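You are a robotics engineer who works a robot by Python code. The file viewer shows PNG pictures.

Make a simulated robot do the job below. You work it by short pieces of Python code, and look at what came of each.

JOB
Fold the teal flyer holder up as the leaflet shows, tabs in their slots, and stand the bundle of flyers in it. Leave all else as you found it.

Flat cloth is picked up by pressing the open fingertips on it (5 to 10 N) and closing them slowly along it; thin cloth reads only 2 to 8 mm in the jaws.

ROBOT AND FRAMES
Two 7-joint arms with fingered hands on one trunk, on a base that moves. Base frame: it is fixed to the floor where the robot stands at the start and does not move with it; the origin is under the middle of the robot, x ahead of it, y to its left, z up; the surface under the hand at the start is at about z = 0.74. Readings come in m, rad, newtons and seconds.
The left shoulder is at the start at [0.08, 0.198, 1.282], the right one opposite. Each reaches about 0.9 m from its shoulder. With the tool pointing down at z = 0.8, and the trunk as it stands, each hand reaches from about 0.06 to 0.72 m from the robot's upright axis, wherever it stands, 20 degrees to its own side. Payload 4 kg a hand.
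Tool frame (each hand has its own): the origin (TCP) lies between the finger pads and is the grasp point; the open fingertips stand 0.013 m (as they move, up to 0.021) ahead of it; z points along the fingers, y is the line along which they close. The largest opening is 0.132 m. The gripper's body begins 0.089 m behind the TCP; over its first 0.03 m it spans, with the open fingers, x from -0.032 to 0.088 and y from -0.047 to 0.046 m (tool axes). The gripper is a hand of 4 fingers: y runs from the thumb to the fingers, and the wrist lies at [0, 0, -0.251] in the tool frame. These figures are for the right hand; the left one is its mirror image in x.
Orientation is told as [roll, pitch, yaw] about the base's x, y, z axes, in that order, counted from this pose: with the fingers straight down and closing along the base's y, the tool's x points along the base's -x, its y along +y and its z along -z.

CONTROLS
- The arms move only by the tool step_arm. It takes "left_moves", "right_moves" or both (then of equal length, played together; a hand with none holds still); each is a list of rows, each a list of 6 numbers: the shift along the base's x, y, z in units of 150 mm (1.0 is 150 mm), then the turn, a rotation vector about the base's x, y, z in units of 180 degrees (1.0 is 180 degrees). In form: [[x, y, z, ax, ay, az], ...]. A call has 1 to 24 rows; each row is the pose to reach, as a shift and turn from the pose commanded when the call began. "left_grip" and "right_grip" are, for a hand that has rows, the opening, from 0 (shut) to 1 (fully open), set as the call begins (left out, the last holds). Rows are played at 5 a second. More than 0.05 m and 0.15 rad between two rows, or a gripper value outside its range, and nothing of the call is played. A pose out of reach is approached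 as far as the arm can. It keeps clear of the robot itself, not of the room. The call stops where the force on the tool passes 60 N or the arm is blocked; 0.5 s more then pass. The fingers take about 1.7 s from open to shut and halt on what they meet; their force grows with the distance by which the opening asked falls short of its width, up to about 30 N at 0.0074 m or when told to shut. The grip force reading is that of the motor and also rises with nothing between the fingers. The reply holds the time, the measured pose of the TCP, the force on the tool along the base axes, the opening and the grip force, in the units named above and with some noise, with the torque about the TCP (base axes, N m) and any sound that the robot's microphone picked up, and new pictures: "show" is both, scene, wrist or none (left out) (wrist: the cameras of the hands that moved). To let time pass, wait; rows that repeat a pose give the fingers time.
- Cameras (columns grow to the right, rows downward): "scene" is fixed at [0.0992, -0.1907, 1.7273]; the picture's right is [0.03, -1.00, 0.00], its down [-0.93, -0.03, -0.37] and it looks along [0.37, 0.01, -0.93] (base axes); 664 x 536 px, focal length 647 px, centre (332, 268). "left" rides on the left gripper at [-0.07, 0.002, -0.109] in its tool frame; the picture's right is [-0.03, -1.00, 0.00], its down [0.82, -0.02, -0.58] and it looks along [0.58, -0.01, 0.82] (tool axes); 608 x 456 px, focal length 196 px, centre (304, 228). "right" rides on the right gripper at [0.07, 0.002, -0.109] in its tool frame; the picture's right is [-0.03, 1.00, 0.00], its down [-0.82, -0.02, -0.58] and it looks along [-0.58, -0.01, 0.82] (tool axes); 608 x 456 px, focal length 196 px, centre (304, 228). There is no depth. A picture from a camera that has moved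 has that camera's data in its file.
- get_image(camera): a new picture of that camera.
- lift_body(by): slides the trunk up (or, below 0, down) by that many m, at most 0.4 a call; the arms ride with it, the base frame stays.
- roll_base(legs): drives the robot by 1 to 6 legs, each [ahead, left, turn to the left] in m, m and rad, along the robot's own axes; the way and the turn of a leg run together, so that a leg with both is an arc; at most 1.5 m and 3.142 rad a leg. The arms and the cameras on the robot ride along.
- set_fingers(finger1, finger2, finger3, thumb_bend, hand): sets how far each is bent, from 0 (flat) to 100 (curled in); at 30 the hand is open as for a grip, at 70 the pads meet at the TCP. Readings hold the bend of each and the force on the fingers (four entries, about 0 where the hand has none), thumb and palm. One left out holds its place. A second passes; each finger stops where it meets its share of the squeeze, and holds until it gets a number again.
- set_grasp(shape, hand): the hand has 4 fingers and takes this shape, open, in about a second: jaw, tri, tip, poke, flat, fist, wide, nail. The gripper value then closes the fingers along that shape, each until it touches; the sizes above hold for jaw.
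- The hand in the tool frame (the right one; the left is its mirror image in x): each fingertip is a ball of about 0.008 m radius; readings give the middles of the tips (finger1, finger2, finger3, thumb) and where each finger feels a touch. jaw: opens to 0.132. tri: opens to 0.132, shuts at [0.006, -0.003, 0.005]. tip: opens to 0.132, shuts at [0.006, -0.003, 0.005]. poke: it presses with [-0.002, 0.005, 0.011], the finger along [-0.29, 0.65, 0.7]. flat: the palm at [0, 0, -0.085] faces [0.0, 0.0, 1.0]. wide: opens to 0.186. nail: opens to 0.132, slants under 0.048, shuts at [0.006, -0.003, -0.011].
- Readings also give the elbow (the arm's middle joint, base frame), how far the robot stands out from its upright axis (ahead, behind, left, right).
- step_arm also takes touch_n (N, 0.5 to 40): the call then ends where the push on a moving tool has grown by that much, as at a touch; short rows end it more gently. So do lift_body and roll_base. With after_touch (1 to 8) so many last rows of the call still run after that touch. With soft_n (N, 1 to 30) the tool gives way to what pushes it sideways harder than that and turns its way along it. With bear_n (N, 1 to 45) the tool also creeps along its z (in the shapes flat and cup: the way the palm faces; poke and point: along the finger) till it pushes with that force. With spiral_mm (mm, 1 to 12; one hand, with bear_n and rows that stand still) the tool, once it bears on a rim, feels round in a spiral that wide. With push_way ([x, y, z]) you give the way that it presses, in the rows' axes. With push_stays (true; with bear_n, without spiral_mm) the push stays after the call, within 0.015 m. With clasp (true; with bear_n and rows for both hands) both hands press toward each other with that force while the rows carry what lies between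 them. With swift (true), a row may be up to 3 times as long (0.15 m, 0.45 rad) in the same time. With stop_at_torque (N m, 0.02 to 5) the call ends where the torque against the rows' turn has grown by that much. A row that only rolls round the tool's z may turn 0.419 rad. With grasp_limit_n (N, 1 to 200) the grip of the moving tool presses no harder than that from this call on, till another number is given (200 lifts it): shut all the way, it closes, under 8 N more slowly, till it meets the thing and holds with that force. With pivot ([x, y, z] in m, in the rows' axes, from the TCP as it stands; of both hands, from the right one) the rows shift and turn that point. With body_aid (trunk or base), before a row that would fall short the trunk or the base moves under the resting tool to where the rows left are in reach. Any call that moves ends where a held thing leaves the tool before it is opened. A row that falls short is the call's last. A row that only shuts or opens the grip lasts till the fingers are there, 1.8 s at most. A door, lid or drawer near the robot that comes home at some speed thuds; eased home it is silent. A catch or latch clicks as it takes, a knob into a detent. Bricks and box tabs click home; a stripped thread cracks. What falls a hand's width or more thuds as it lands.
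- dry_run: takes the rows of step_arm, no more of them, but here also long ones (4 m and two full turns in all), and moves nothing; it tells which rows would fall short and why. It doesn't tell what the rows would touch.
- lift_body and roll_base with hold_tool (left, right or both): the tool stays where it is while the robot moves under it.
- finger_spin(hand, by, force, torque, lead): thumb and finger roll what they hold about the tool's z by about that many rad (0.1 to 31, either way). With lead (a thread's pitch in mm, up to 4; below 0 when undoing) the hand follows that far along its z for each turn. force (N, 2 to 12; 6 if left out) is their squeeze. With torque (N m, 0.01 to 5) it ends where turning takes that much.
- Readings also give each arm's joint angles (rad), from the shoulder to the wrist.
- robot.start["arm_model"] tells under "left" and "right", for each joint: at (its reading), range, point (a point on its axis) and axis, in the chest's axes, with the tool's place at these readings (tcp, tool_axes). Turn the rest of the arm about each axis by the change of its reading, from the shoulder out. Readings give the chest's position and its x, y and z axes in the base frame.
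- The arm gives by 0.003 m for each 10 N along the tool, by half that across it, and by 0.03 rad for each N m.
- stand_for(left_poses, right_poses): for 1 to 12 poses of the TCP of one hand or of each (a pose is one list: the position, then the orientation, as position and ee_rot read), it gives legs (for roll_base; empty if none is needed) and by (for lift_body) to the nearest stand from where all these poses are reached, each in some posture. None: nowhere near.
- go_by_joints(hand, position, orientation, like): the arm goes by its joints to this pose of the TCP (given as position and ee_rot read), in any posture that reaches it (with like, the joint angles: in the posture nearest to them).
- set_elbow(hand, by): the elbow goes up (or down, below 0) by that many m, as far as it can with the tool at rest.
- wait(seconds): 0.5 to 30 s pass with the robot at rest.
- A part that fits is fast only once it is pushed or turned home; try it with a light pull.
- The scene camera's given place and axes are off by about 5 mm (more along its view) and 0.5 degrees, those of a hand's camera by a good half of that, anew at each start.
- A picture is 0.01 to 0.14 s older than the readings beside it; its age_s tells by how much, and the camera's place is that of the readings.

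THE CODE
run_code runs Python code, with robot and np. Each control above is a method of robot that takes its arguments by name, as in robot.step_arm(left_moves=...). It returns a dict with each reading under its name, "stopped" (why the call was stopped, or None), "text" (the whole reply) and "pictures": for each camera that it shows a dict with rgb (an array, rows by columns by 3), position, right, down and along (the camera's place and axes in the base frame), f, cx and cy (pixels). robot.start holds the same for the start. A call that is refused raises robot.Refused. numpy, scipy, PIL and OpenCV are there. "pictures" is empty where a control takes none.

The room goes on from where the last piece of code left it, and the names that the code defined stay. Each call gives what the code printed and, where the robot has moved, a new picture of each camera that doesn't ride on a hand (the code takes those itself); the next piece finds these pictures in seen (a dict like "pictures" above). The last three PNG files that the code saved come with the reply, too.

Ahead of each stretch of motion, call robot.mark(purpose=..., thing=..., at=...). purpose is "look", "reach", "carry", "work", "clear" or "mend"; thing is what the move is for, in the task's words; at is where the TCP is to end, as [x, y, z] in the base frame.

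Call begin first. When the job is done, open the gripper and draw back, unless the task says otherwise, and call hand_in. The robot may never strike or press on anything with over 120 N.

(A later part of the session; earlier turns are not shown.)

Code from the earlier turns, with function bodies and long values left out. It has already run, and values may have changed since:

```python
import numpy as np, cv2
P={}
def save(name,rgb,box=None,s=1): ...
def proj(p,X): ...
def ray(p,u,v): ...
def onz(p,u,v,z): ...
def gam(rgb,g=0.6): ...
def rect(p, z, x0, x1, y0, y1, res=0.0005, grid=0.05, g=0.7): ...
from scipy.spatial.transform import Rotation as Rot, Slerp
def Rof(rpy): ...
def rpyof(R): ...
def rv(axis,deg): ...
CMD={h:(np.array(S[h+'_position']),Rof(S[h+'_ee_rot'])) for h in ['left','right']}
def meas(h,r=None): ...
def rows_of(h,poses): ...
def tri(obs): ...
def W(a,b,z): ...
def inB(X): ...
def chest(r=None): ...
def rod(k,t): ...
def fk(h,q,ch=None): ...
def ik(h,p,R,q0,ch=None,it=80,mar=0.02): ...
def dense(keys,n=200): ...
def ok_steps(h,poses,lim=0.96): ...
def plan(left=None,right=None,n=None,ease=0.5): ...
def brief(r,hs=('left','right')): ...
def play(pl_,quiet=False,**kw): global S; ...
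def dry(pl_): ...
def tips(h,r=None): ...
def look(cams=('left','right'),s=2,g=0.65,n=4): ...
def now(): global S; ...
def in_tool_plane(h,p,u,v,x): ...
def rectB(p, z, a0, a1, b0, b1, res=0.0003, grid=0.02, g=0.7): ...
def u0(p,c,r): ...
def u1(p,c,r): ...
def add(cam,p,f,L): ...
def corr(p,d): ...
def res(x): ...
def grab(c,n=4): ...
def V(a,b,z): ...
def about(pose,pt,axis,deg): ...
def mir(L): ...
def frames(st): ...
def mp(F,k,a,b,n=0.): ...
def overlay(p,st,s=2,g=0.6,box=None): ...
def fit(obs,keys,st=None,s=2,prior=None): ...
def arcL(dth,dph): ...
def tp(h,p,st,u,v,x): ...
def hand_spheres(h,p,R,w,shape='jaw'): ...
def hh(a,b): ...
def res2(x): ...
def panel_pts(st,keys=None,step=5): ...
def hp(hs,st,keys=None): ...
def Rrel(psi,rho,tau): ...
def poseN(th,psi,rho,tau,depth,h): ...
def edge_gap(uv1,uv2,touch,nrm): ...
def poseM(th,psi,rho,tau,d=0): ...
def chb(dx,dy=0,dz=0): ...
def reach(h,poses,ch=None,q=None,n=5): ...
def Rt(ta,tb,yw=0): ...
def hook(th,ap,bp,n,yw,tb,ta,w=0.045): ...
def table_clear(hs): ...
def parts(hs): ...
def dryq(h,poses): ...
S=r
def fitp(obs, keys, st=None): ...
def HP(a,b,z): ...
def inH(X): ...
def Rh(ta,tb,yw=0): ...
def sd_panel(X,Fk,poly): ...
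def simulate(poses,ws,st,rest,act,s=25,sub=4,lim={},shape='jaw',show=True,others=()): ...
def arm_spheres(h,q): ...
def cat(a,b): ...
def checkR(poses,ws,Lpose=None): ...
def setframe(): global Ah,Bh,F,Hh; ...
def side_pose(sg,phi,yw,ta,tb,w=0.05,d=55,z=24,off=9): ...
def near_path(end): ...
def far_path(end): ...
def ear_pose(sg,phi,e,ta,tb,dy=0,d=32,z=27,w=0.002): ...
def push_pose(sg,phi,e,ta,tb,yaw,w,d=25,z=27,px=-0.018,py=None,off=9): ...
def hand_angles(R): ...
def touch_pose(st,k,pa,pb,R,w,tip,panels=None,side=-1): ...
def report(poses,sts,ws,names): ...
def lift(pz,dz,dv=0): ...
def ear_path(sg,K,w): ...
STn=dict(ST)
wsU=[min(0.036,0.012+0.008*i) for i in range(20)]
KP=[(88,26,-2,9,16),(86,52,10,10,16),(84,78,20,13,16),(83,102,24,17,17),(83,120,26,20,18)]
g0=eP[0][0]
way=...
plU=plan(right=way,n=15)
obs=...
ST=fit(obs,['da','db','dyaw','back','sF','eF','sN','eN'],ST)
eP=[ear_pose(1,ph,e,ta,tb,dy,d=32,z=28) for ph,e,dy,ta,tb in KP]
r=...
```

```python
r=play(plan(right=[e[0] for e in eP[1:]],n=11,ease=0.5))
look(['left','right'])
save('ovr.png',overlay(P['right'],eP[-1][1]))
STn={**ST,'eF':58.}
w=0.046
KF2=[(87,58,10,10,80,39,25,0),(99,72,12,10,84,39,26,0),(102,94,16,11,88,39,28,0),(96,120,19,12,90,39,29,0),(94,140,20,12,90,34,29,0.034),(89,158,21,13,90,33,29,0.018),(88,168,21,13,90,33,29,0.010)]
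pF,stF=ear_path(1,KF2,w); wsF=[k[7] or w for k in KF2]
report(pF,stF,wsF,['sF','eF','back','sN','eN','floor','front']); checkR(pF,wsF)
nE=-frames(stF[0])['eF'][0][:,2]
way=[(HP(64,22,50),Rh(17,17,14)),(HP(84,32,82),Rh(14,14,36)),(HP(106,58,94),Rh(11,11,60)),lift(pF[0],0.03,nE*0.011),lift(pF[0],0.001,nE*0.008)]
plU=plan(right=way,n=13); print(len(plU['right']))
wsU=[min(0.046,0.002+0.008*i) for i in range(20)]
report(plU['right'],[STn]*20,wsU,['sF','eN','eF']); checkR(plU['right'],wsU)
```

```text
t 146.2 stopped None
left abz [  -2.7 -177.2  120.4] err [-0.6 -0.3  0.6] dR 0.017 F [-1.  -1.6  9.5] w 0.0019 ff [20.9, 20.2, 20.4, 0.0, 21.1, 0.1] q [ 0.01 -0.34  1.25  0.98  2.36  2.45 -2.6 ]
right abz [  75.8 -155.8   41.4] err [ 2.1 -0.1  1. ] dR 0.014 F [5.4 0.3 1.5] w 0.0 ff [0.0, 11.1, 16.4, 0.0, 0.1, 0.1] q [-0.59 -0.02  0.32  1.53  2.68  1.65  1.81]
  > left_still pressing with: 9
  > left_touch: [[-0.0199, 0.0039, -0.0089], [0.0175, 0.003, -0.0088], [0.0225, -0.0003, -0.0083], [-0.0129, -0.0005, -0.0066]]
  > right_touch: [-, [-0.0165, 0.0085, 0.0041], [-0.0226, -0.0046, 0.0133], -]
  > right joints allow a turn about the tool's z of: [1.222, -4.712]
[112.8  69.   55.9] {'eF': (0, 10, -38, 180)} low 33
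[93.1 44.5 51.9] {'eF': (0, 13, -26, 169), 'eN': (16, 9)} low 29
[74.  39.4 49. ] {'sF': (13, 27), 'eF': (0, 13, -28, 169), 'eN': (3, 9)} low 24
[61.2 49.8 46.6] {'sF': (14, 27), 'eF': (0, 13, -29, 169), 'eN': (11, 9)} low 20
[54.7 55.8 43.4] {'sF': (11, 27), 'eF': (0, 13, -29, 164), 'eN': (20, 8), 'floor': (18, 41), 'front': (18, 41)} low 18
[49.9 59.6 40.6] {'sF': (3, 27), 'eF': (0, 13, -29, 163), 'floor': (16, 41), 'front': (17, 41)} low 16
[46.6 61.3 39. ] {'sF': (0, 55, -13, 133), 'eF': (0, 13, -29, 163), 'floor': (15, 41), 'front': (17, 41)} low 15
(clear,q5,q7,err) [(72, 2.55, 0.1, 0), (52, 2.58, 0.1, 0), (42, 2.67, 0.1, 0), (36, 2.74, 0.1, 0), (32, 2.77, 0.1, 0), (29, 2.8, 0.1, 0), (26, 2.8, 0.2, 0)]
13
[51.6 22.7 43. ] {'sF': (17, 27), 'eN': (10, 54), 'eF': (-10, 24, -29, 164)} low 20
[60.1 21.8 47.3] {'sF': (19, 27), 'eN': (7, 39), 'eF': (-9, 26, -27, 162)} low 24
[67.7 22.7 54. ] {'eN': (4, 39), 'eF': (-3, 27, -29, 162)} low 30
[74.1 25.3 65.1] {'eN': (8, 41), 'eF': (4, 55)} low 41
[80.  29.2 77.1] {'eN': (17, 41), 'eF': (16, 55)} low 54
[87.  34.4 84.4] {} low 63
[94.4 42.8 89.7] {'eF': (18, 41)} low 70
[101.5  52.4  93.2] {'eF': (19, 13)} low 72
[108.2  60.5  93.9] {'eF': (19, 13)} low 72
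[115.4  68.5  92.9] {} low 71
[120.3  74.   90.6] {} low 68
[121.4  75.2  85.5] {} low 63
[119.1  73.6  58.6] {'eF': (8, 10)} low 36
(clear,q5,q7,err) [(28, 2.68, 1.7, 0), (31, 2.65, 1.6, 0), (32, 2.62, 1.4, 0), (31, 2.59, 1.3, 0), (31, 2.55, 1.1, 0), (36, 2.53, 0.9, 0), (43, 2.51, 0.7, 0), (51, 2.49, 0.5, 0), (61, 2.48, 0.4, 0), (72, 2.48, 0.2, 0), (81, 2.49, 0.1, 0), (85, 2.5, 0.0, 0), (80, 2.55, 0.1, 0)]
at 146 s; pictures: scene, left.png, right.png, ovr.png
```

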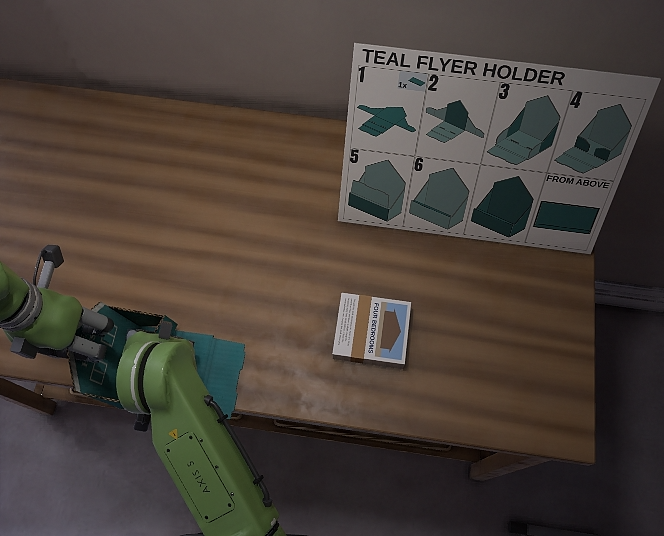

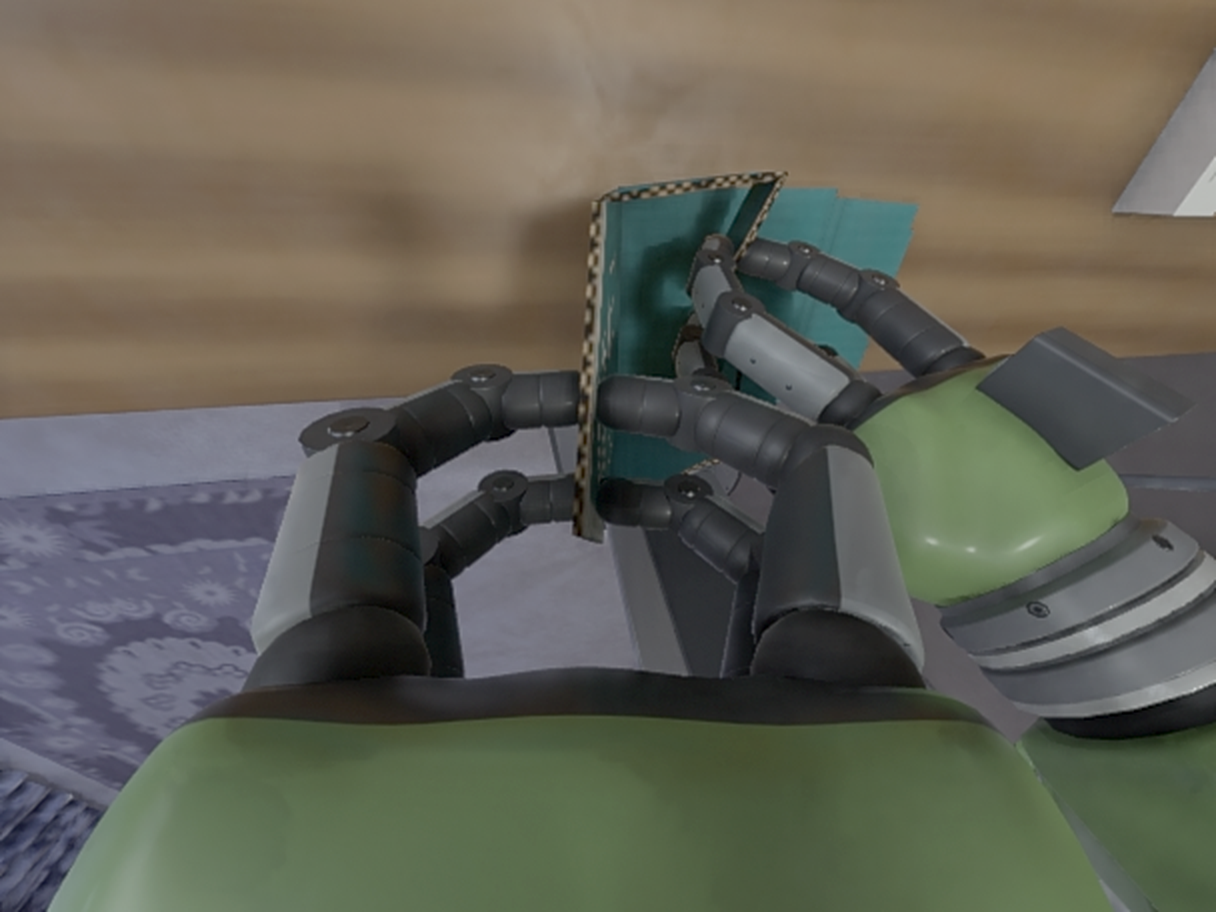

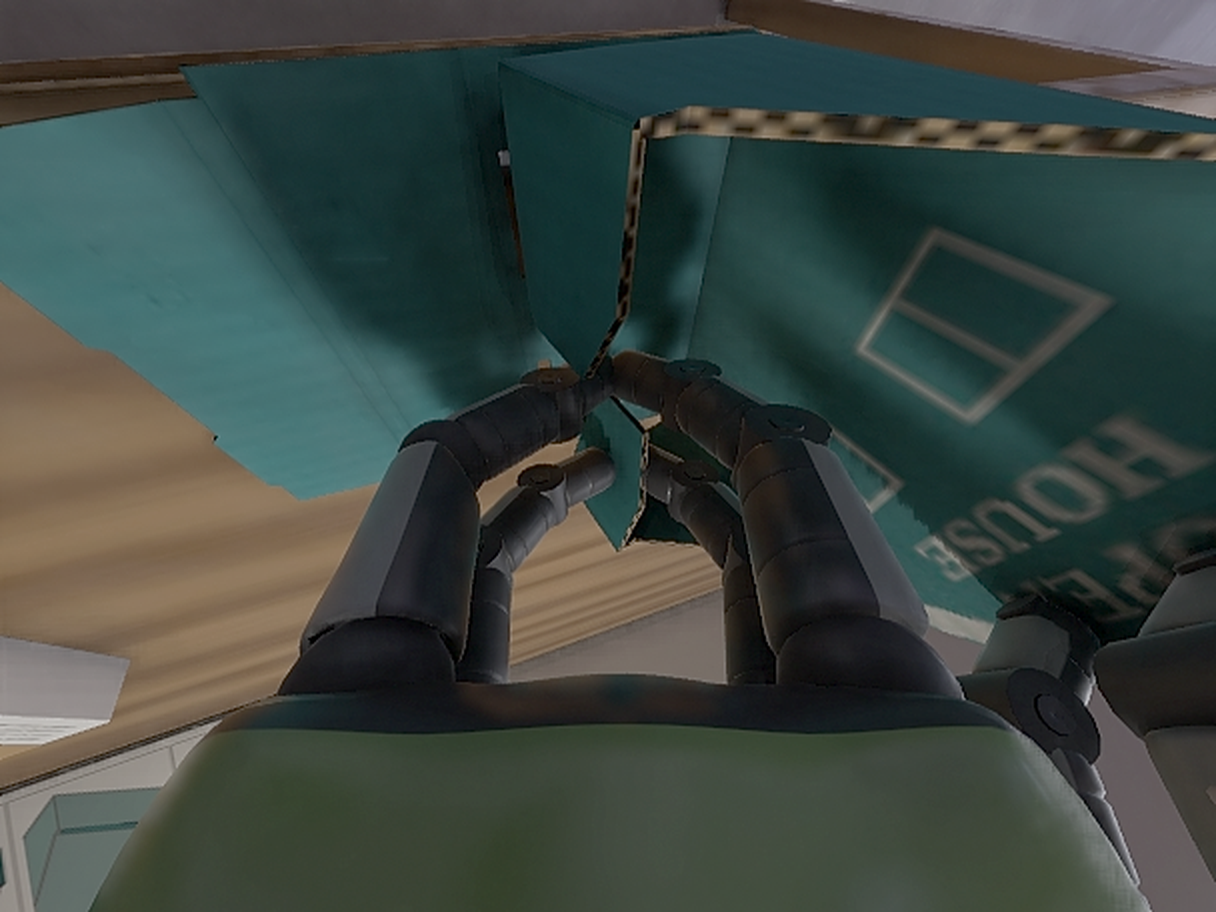

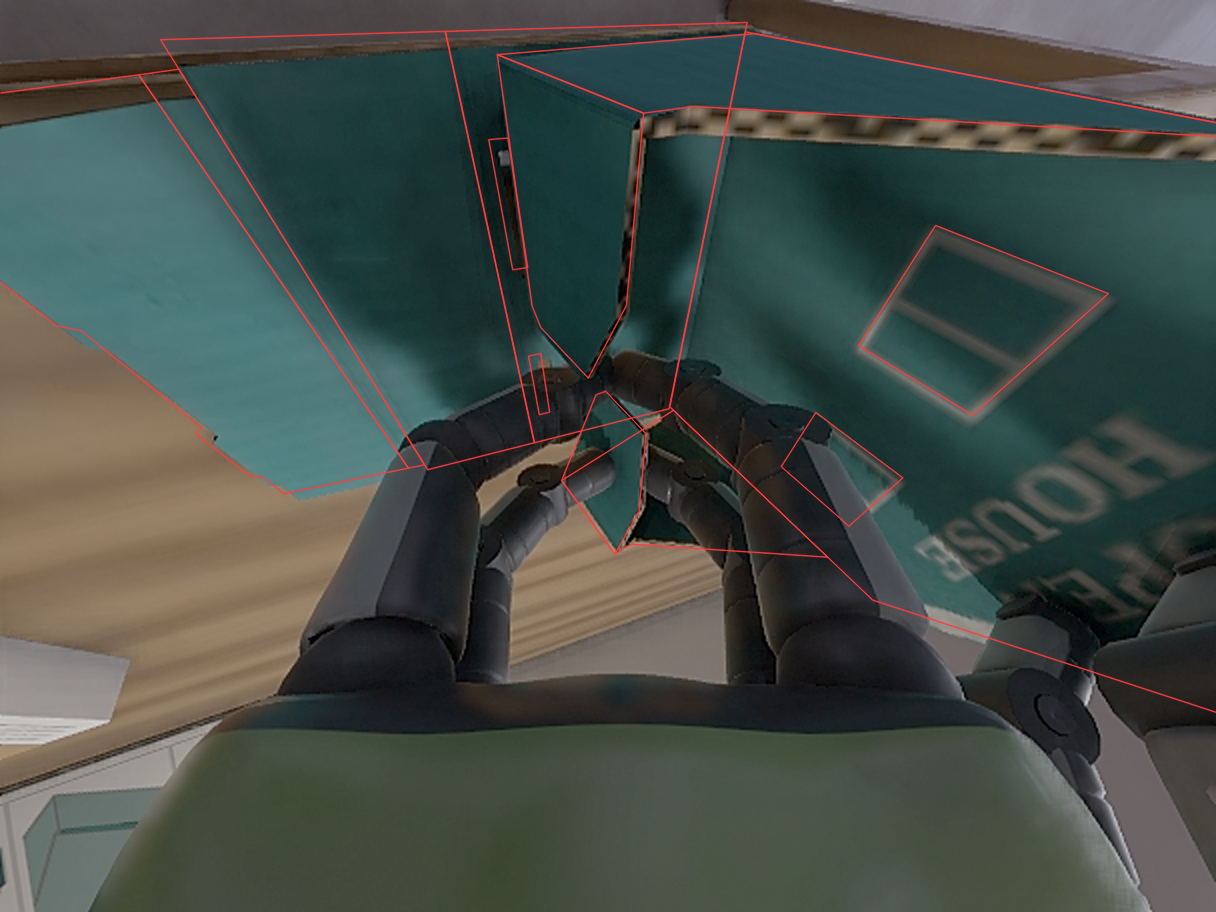

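```python
ST.update(eF=60.,db=-177.5,dyaw=-1.2); setframe()
KF2=[(87,60,10,10,80,37,24,0),(99,73,12,10,84,38,26,0),(102,94,16,11,88,39,28,0),(96,120,19,12,90,39,29,0),(94,140,20,12,90,34,29,0.034),(89,158,21,13,90,33,29,0.018),(88,168,21,13,90,33,29,0.010)]
pF,stF=ear_path(1,KF2,w); nE=-frames(stF[0])['eF'][0][:,2]
way=[(HP(64,22,50),Rh(17,17,14)),(HP(84,32,82),Rh(14,14,36)),(HP(106,56,94),Rh(11,11,62)),lift(pF[0],0.026,nE*0.011),lift(pF[0],0.0,nE*0.007)]
robot.mark(purpose='reach',thing='far ear of the teal flyer holder',at=list(map(float,way[-1][0])))
r=play(plan(right=way,n=15,ease=0.6),right_grip=w/0.132)
look(['left','right'])
save('ovr.png',overlay(P['right'],ST)); save('ovl.png',overlay(P['left'],ST,s=3,box=(250,20,500,290)))
```

```text
t 149.6 stopped None
left abz [  -3.1 -176.   121.3] err [-1.   1.   1.5] dR 0.006 F [-1.7  1.1  8.3] w 0.002 ff [19.2, 21.1, 18.1, 0.0, 22.3, 0.0] q [ 0.01 -0.35  1.25  0.98  2.36  2.45 -2.61]
right abz [ 147.8 -107.    55.1] err [ 0.4 -0.6 -0.9] dR 0.007 F [ 0.1 -0.7 -0.1] w 0.0463 ff [0.0, 0.1, 0.0, 0.0, 0.0, 0.0] q [-0.4   0.06  0.5   1.29  2.55  1.98  0.08]
  > left_still pressing with: 9
  > left_touch: [[-0.0188, 0.0031, -0.0097], [0.0172, 0.0032, -0.0091], [0.0198, 0.0002, -0.0079], [-0.0145, -0.0002, -0.0067]]
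  > right joints allow a turn about the tool's z of: [2.967, -3.142]
at 150 s; pictures: scene, right.png, ovr.png, ovl.png
```

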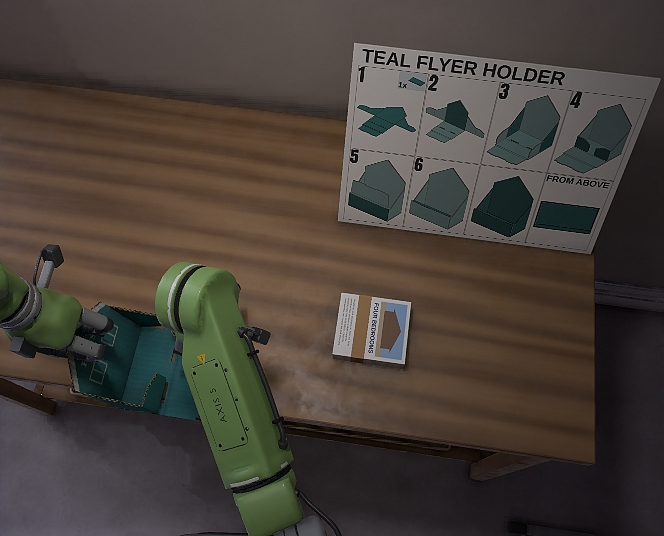

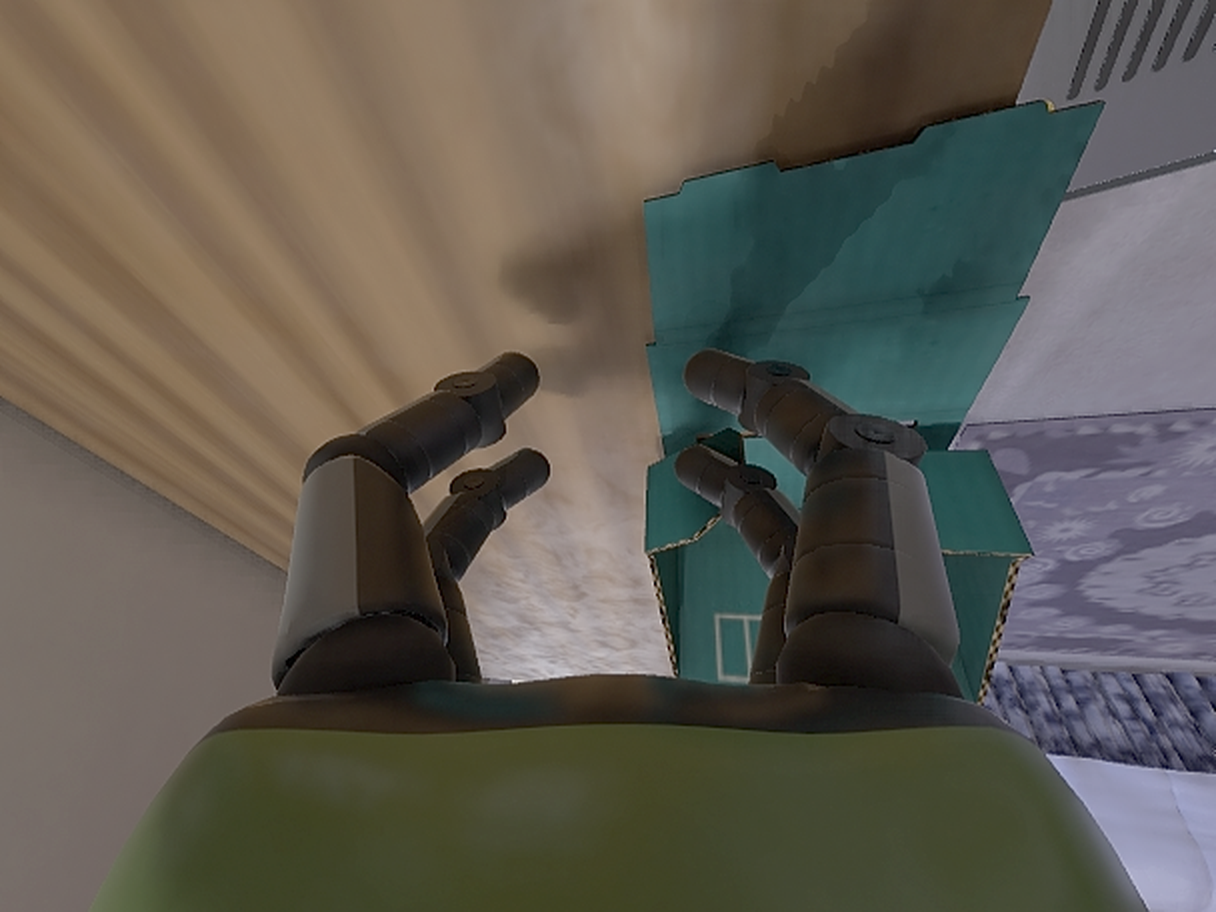

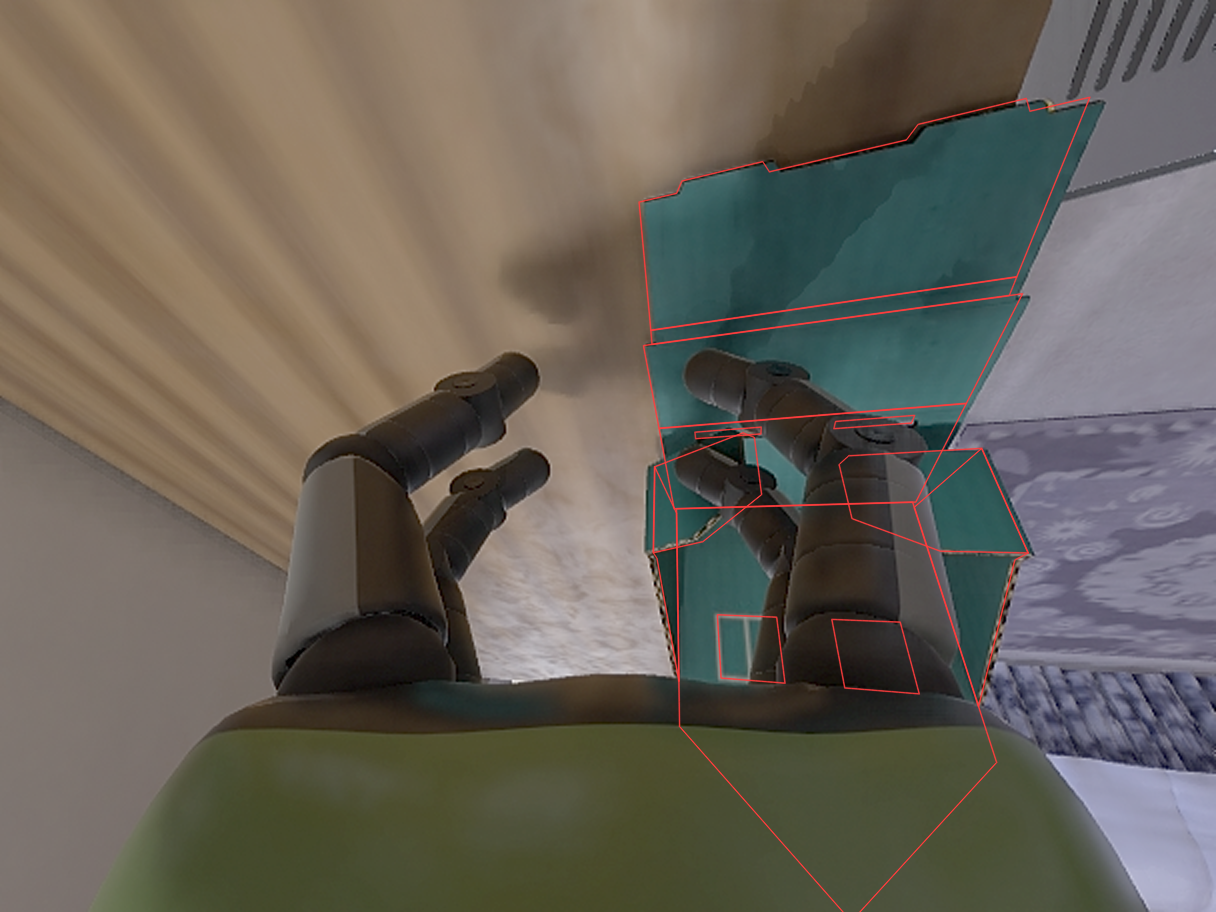

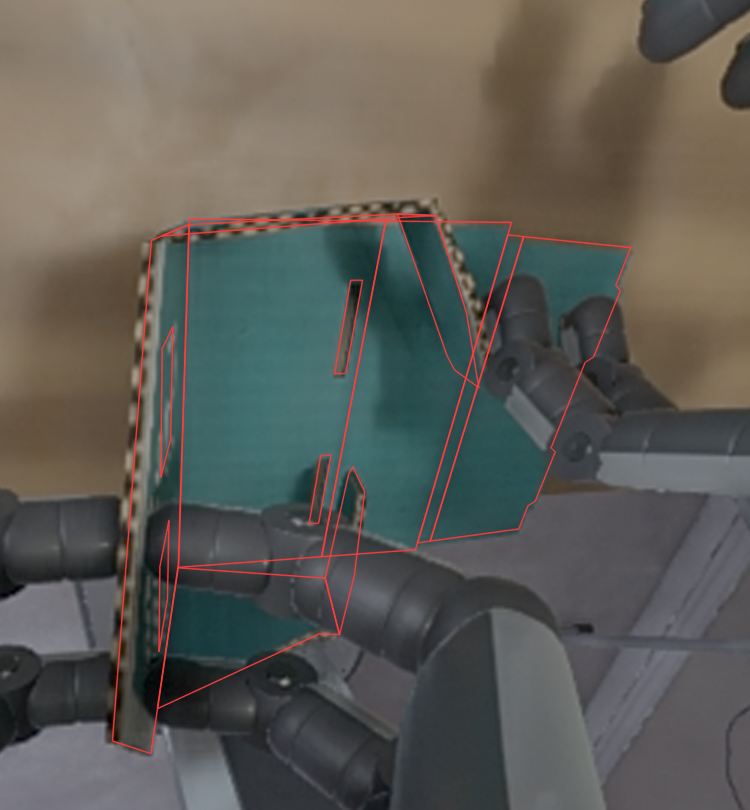

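```python
ST.update(db=-178.2,dyaw=-1.5); setframe()
KF2=[(86,58,10,10,80,36,24,0),(99,72,12,10,84,37,26,0),(103,93,16,11,88,38,28,0),(98,119,19,12,90,39,29,0)]
pF,stF=ear_path(1,KF2,w)
robot.mark(purpose='work',thing='far ear of the teal flyer holder',at=list(map(float,HP(47,58,39))))
r=play(plan(right=pF,n=8,ease=0.5))
look(['left','right'])
save('ovr.png',overlay(P['right'],stF[-1])); save('ovl.png',overlay(P['left'],stF[-1],s=3,box=(250,20,500,290)))
```

```text
t 151.7 stopped None
left abz [  -3.1 -176.1  121.2] err [-1.   0.9  1.4] dR 0.008 F [-1.8  0.6  8.8] w 0.0019 ff [19.2, 20.9, 18.0, 0.1, 22.5, 0.0] q [ 0.01 -0.34  1.25  0.98  2.36  2.45 -2.61]
right abz [  89.2 -133.1   45.4] err [-1.  -1.1 -0.9] dR 0.009 F [1.  0.1 0.1] w 0.0464 ff [0.0, 0.7, 0.0, 0.1, 0.0, 0.0] q [-0.48  0.02  0.45  1.36  2.73  1.77  0.11]
  > left_still pressing with: 9
  > left_touch: [[-0.0194, 0.0036, -0.0104], [0.0178, 0.0034, -0.0089], [0.0199, -0.0001, -0.0076], [-0.0146, -0.0002, -0.007]]
  > right_touch: [-, [-0.0219, 0.0301, 0.0131], -, -]
  > right joints allow a turn about the tool's z of: [2.793, -3.142]
at 152 s; pictures: scene, right.png, ovr.png, ovl.png
```

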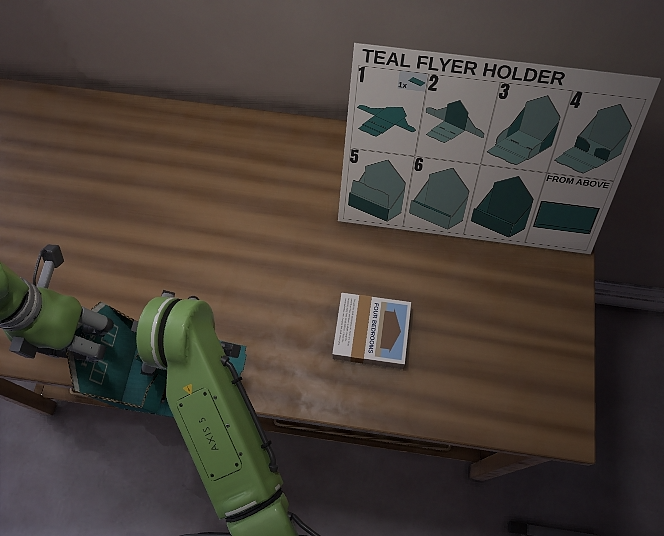

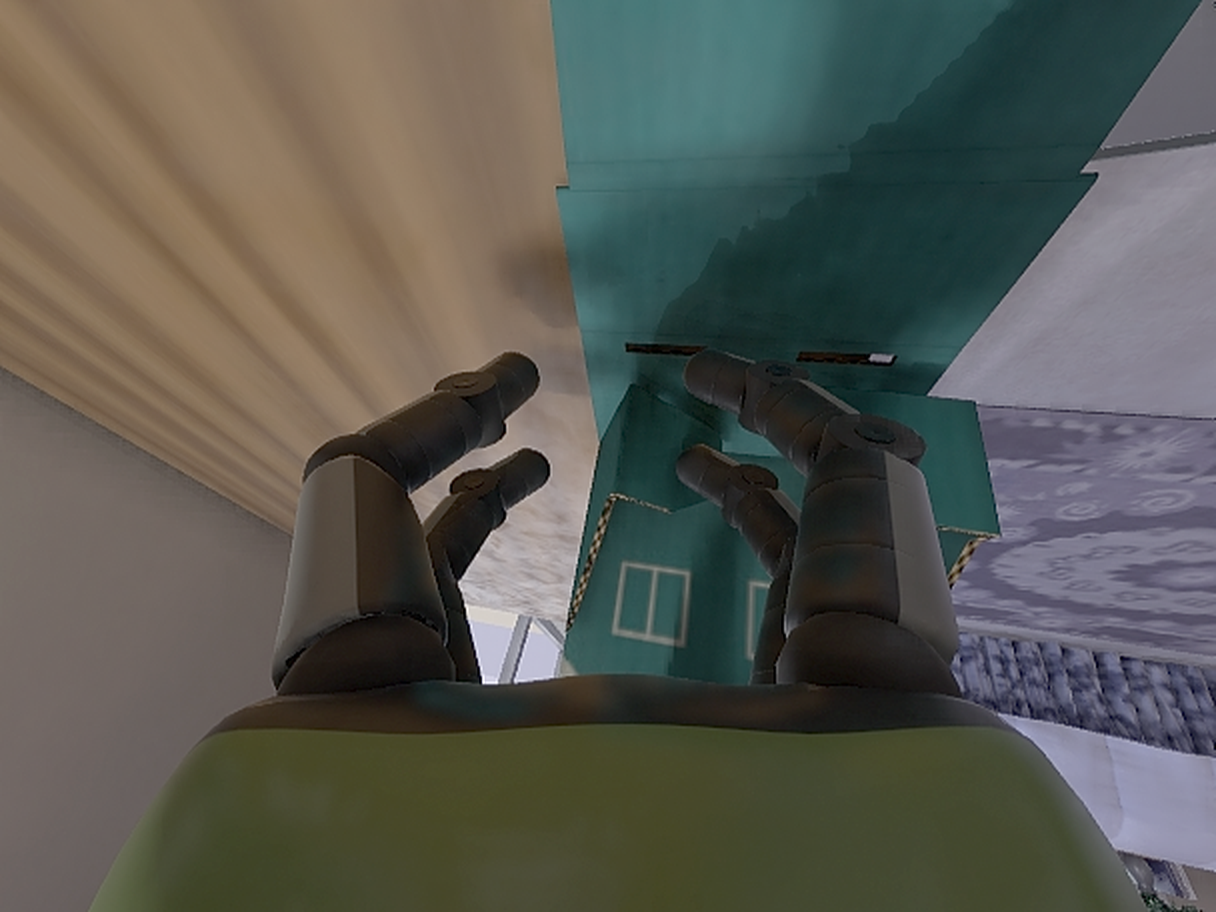

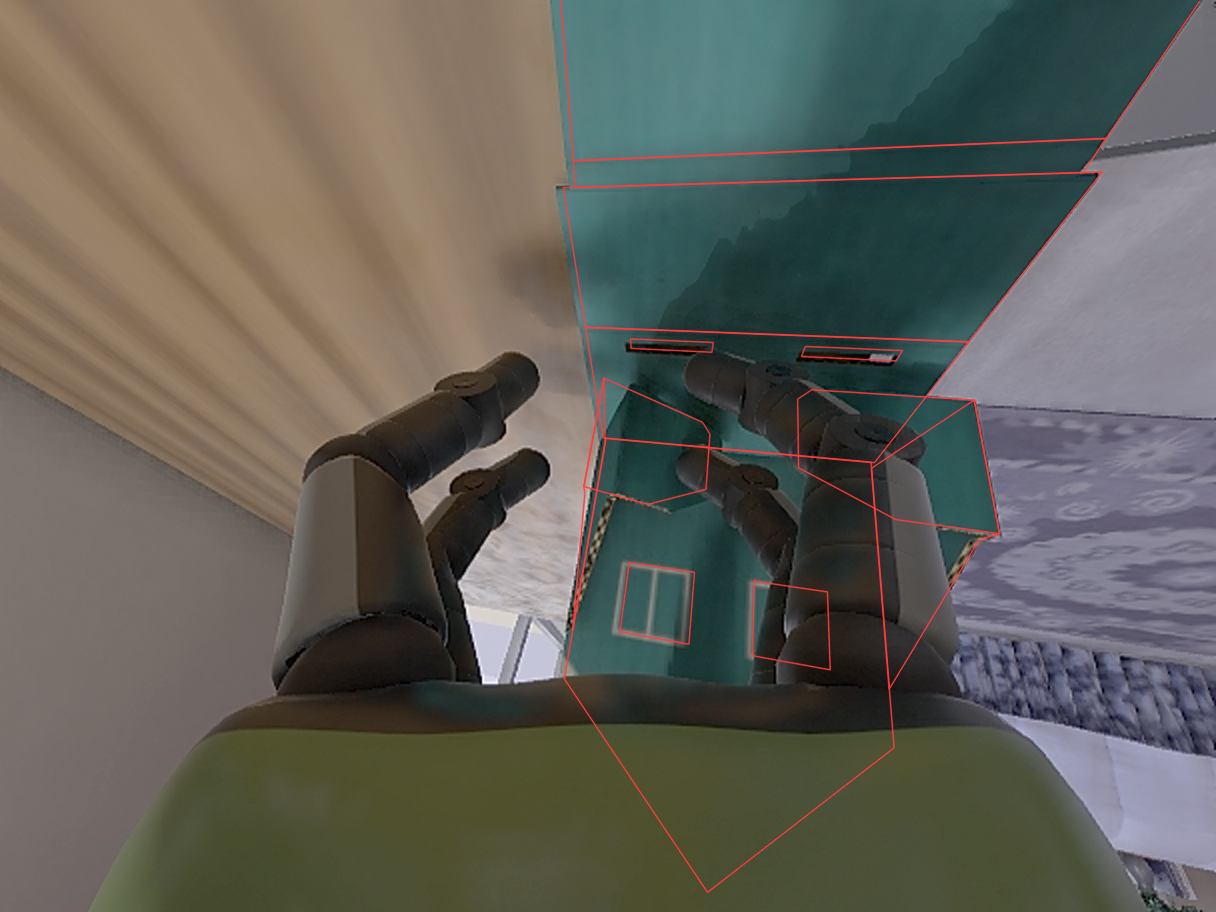

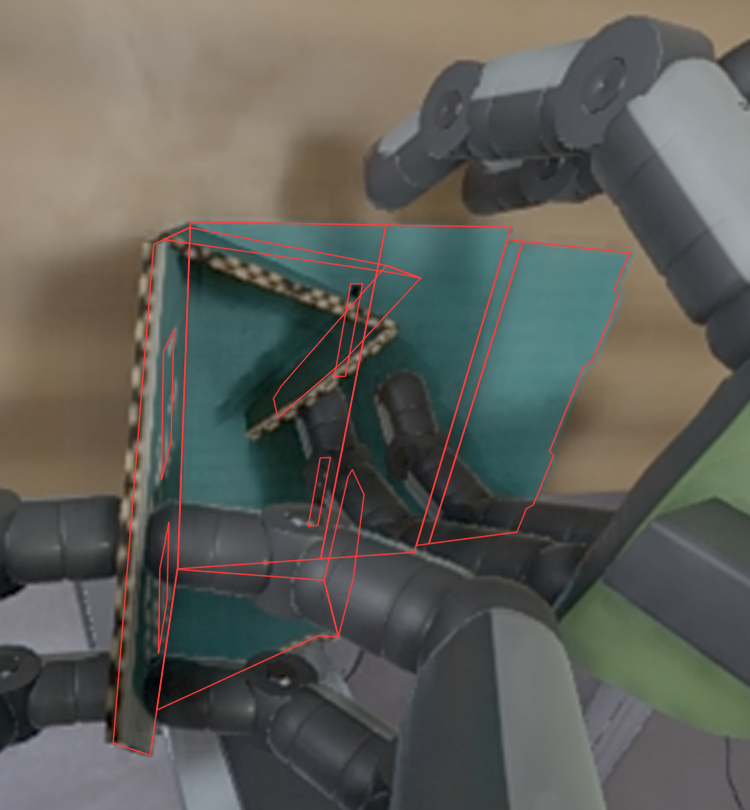

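```python
K2=[(99,140,20,12,90,31,29,0.034),(93,158,21,13,90,31,29,0.018),(91,169,21,13,90,31,29,0.009)]
p2,st2=ear_path(1,K2,w); print([inH(p[0]) for p in p2])
pl=plan(right=p2,n=5,ease=0.2); pl['right']+= [pl['right'][-1]]*1
r=play(pl,right_grip=0.006/0.132,grasp_limit_n=8)
look(['left','right'])
save('ovl.png',overlay(P['left'],st2[-1],s=3,box=(250,20,500,290)))
```

```text
[array([54.3, 53.7, 43.3]), array([50.3, 57.6, 40.7]), array([47.5, 59.9, 39.1])]
t 153.4 stopped None
left abz [  -3.1 -176.2  121.2] err [-1.   0.8  1.4] dR 0.008 F [-2.5 -0.4  8.9] w 0.0019 ff [20.1, 20.6, 18.4, 0.0, 22.6, 0.1] q [ 0.01 -0.35  1.25  0.98  2.36  2.45 -2.62]
right abz [  77.1 -120.7   40.2] err [-0.7 -1.1  1.1] dR 0.007 F [0.4 0.7 1.2] w 0.0135 ff [1.8, 0.8, 4.0, 0.0, 0.2, 0.1] q [-0.48  0.06  0.41  1.32  2.79  1.67  0.15]
  > left_still pressing with: 9
  > left_touch: [[-0.0201, 0.004, -0.0091], [0.0164, 0.0031, -0.0101], [0.0207, 0.0002, -0.0076], [-0.0177, 0.0007, -0.0055]]
  > right_touch: [[0.0149, 0.0033, 0.0068], [-0.0186, 0.0071, 0.0046], [-0.019, -0.004, 0.0022], -]
  > right joints allow a turn about the tool's z of: [2.793, -3.142]
at 154 s; pictures: scene, left.png, right.png, ovl.png
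```

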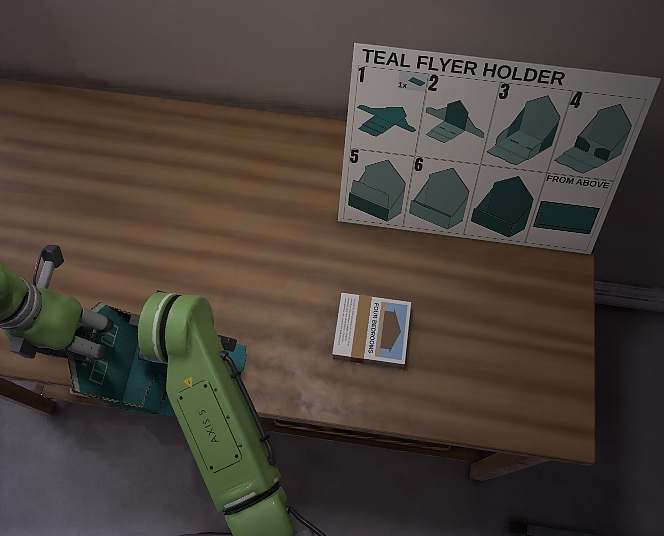

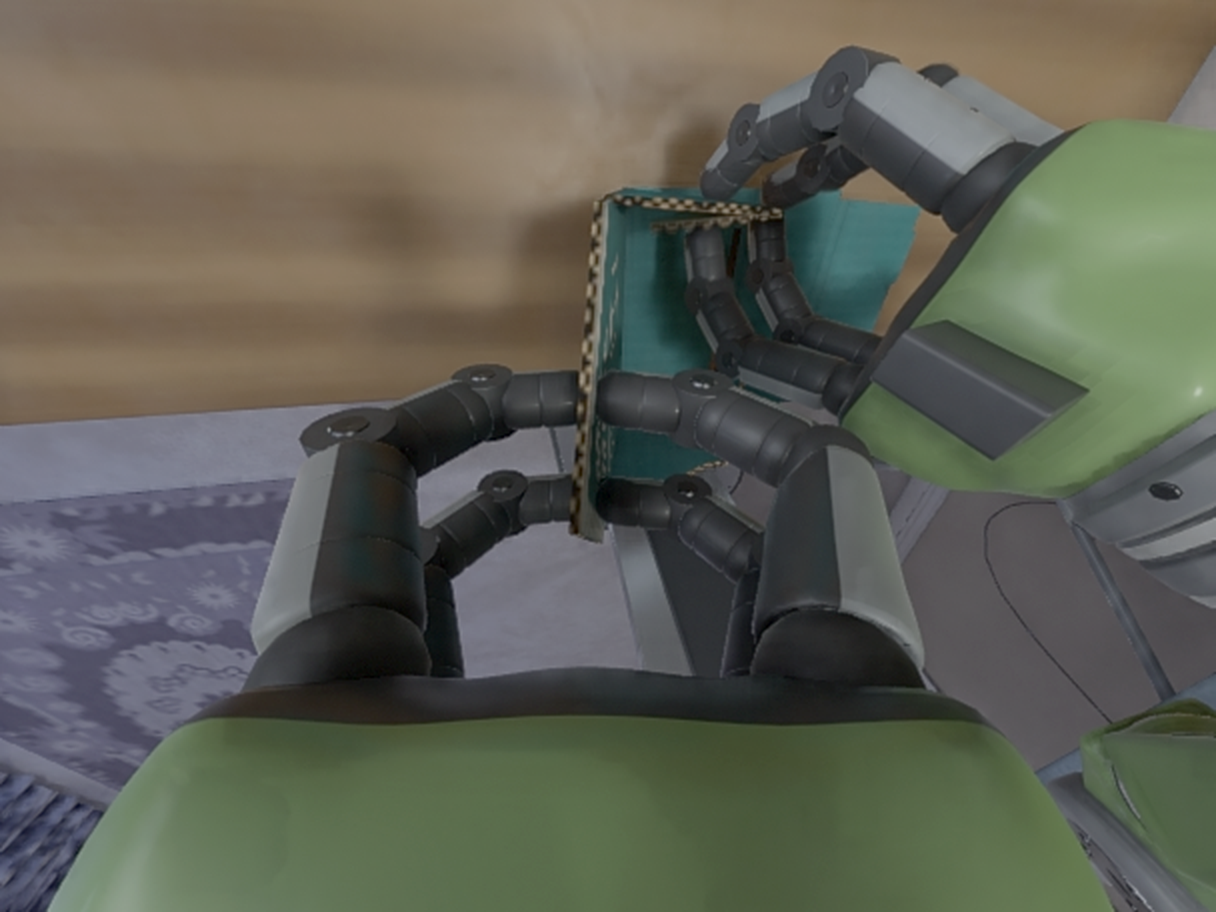

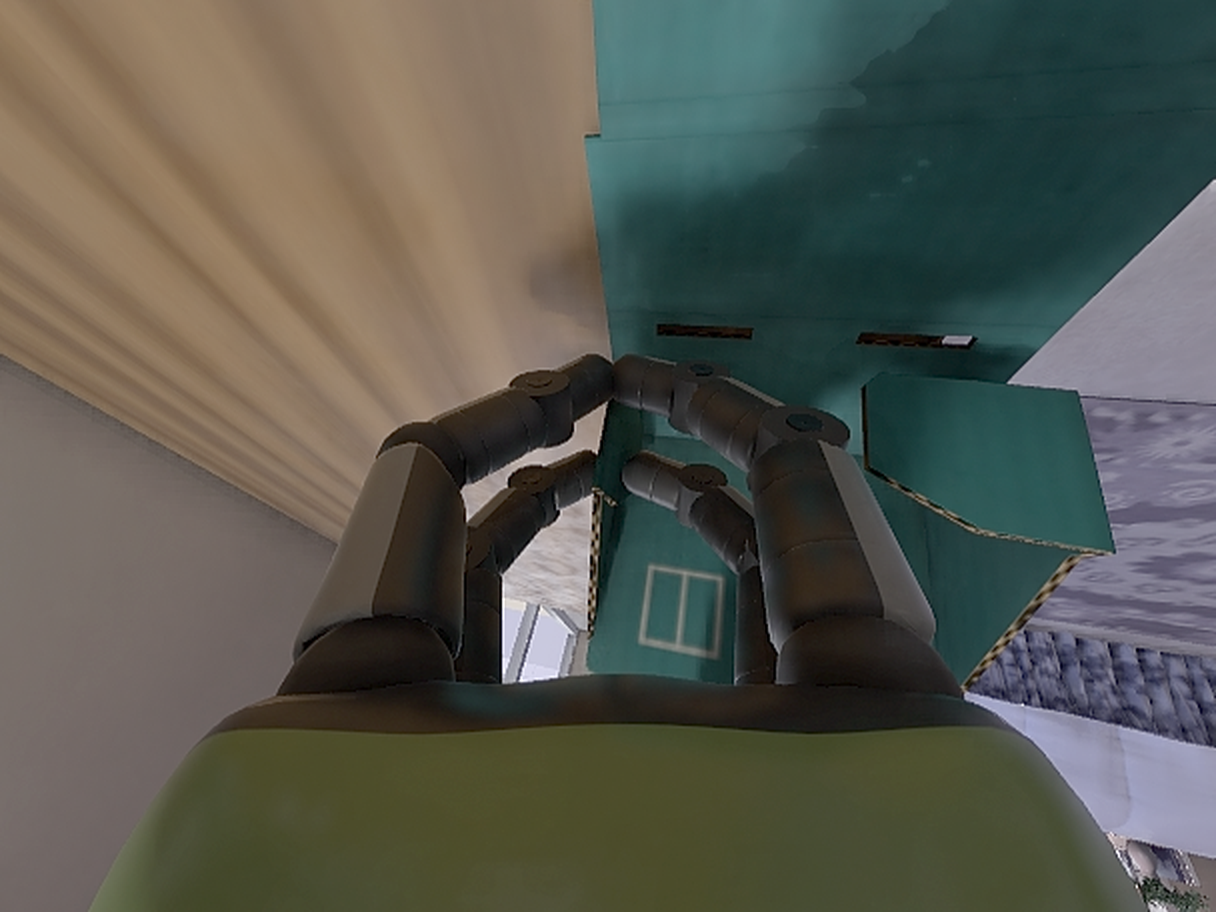

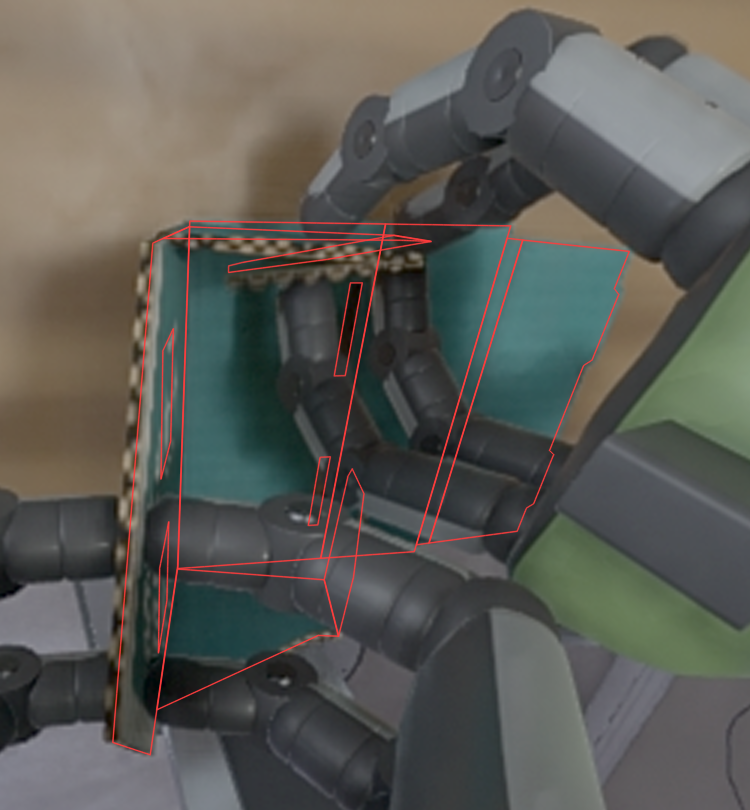

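```python
q0=np.array(S['right_joint angles'])
for pos in [(66,0,30),(130,-20,60)]:
    print('pos',pos)
    for tb in (10,20,30,40,50):
        row=[]
        for ta in (20,30,40,50,60):
            q=q0.copy(); p0,R0=CMD['right']; p1,R1=HP(*pos),Rh(ta,tb,90); sl=Slerp([0,1],Rot.from_matrix([R0,R1]))
            for u in np.linspace(0,1,12)[1:]: q,e=ik('right',p0*(1-u)+p1*u,sl(u).as_matrix(),q)
            row.append((round(float(q[4]),2),round(e*1000)))
        print(tb,row)
print(robot.start['arm_model']['right'])
```

```text
pos (66, 0, 30)
10 [(2.77, 0), (2.84, 28), (2.84, 76), (2.84, 124), (2.84, 167)]
20 [(2.7, 0), (2.84, 14), (2.84, 56), (2.84, 91), (1.62, 0)]
30 [(2.58, 0), (2.81, 0), (2.84, 27), (2.84, 53), (2.84, 68)]
40 [(2.38, 0), (2.56, 0), (2.76, 0), (2.84, 12), (2.84, 24)]
50 [(2.12, 0), (2.2, 0), (2.27, 0), (2.29, 0), (2.09, 0)]
pos (130, -20, 60)
10 [(2.73, 0), (2.84, 19), (2.84, 68), (2.84, 117), (2.84, 167)]
20 [(2.71, 0), (2.84, 16), (2.84, 62), (2.84, 103), (2.84, 125)]
30 [(2.62, 0), (2.84, 3), (2.84, 39), (2.84, 67), (2.84, 84)]
40 [(2.45, 0), (2.67, 0), (2.84, 8), (2.84, 29), (2.84, 42)]
50 [(2.18, 0), (2.31, 0), (2.45, 0), (2.61, 0), (2.84, 0)]
{'at': [0.23213, -0.28205, 0.98437, 1.35839, 1.84778, 2.85937, 0.04503], 'range': [[-1.8675, 1.8675], [-1.15192, 2.16421], [-0.45379, 1.65806], [0.03491, 2.56563], [-2.86234, 2.86234], [-2.86234, 2.86234], [-3.00197, 3.00197]], 'point': [[0.078, -0.1969, 0.1004], [0.0781, -0.197, 0.0003], [0.0329, -0.1863, -0.161], [0.1654, -0.2176, -0.2657], [0.2657, -0.2413, -0.2514], [0.4437, -0.2834, -0.1535], [0.4439, -0.2834, -0.2235]], 'axis': [[0.0015, -0.0004, -1.0], [-0.23, -0.9732, 0.0001], [-0.23, -0.9732, 0.0001], [-0.23, -0.9732, 0.0001], [0.858, -0.2027, 0.472], [0.8662, 0.0386, -0.4982], [0.0022, -0.0003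, -1.0]], 'slides': [False, False, False, False, False, False, False], 'tcp': [0.4443, -0.2835, -0.4048], 'tool_axes': [[-1.0, 0.0002, -0.0022], [0.0002, 1.0, -0.0003], [0.0022, -0.0003, -1.0]]}
at 154 s; pictures: none, as the robot has not moved
```

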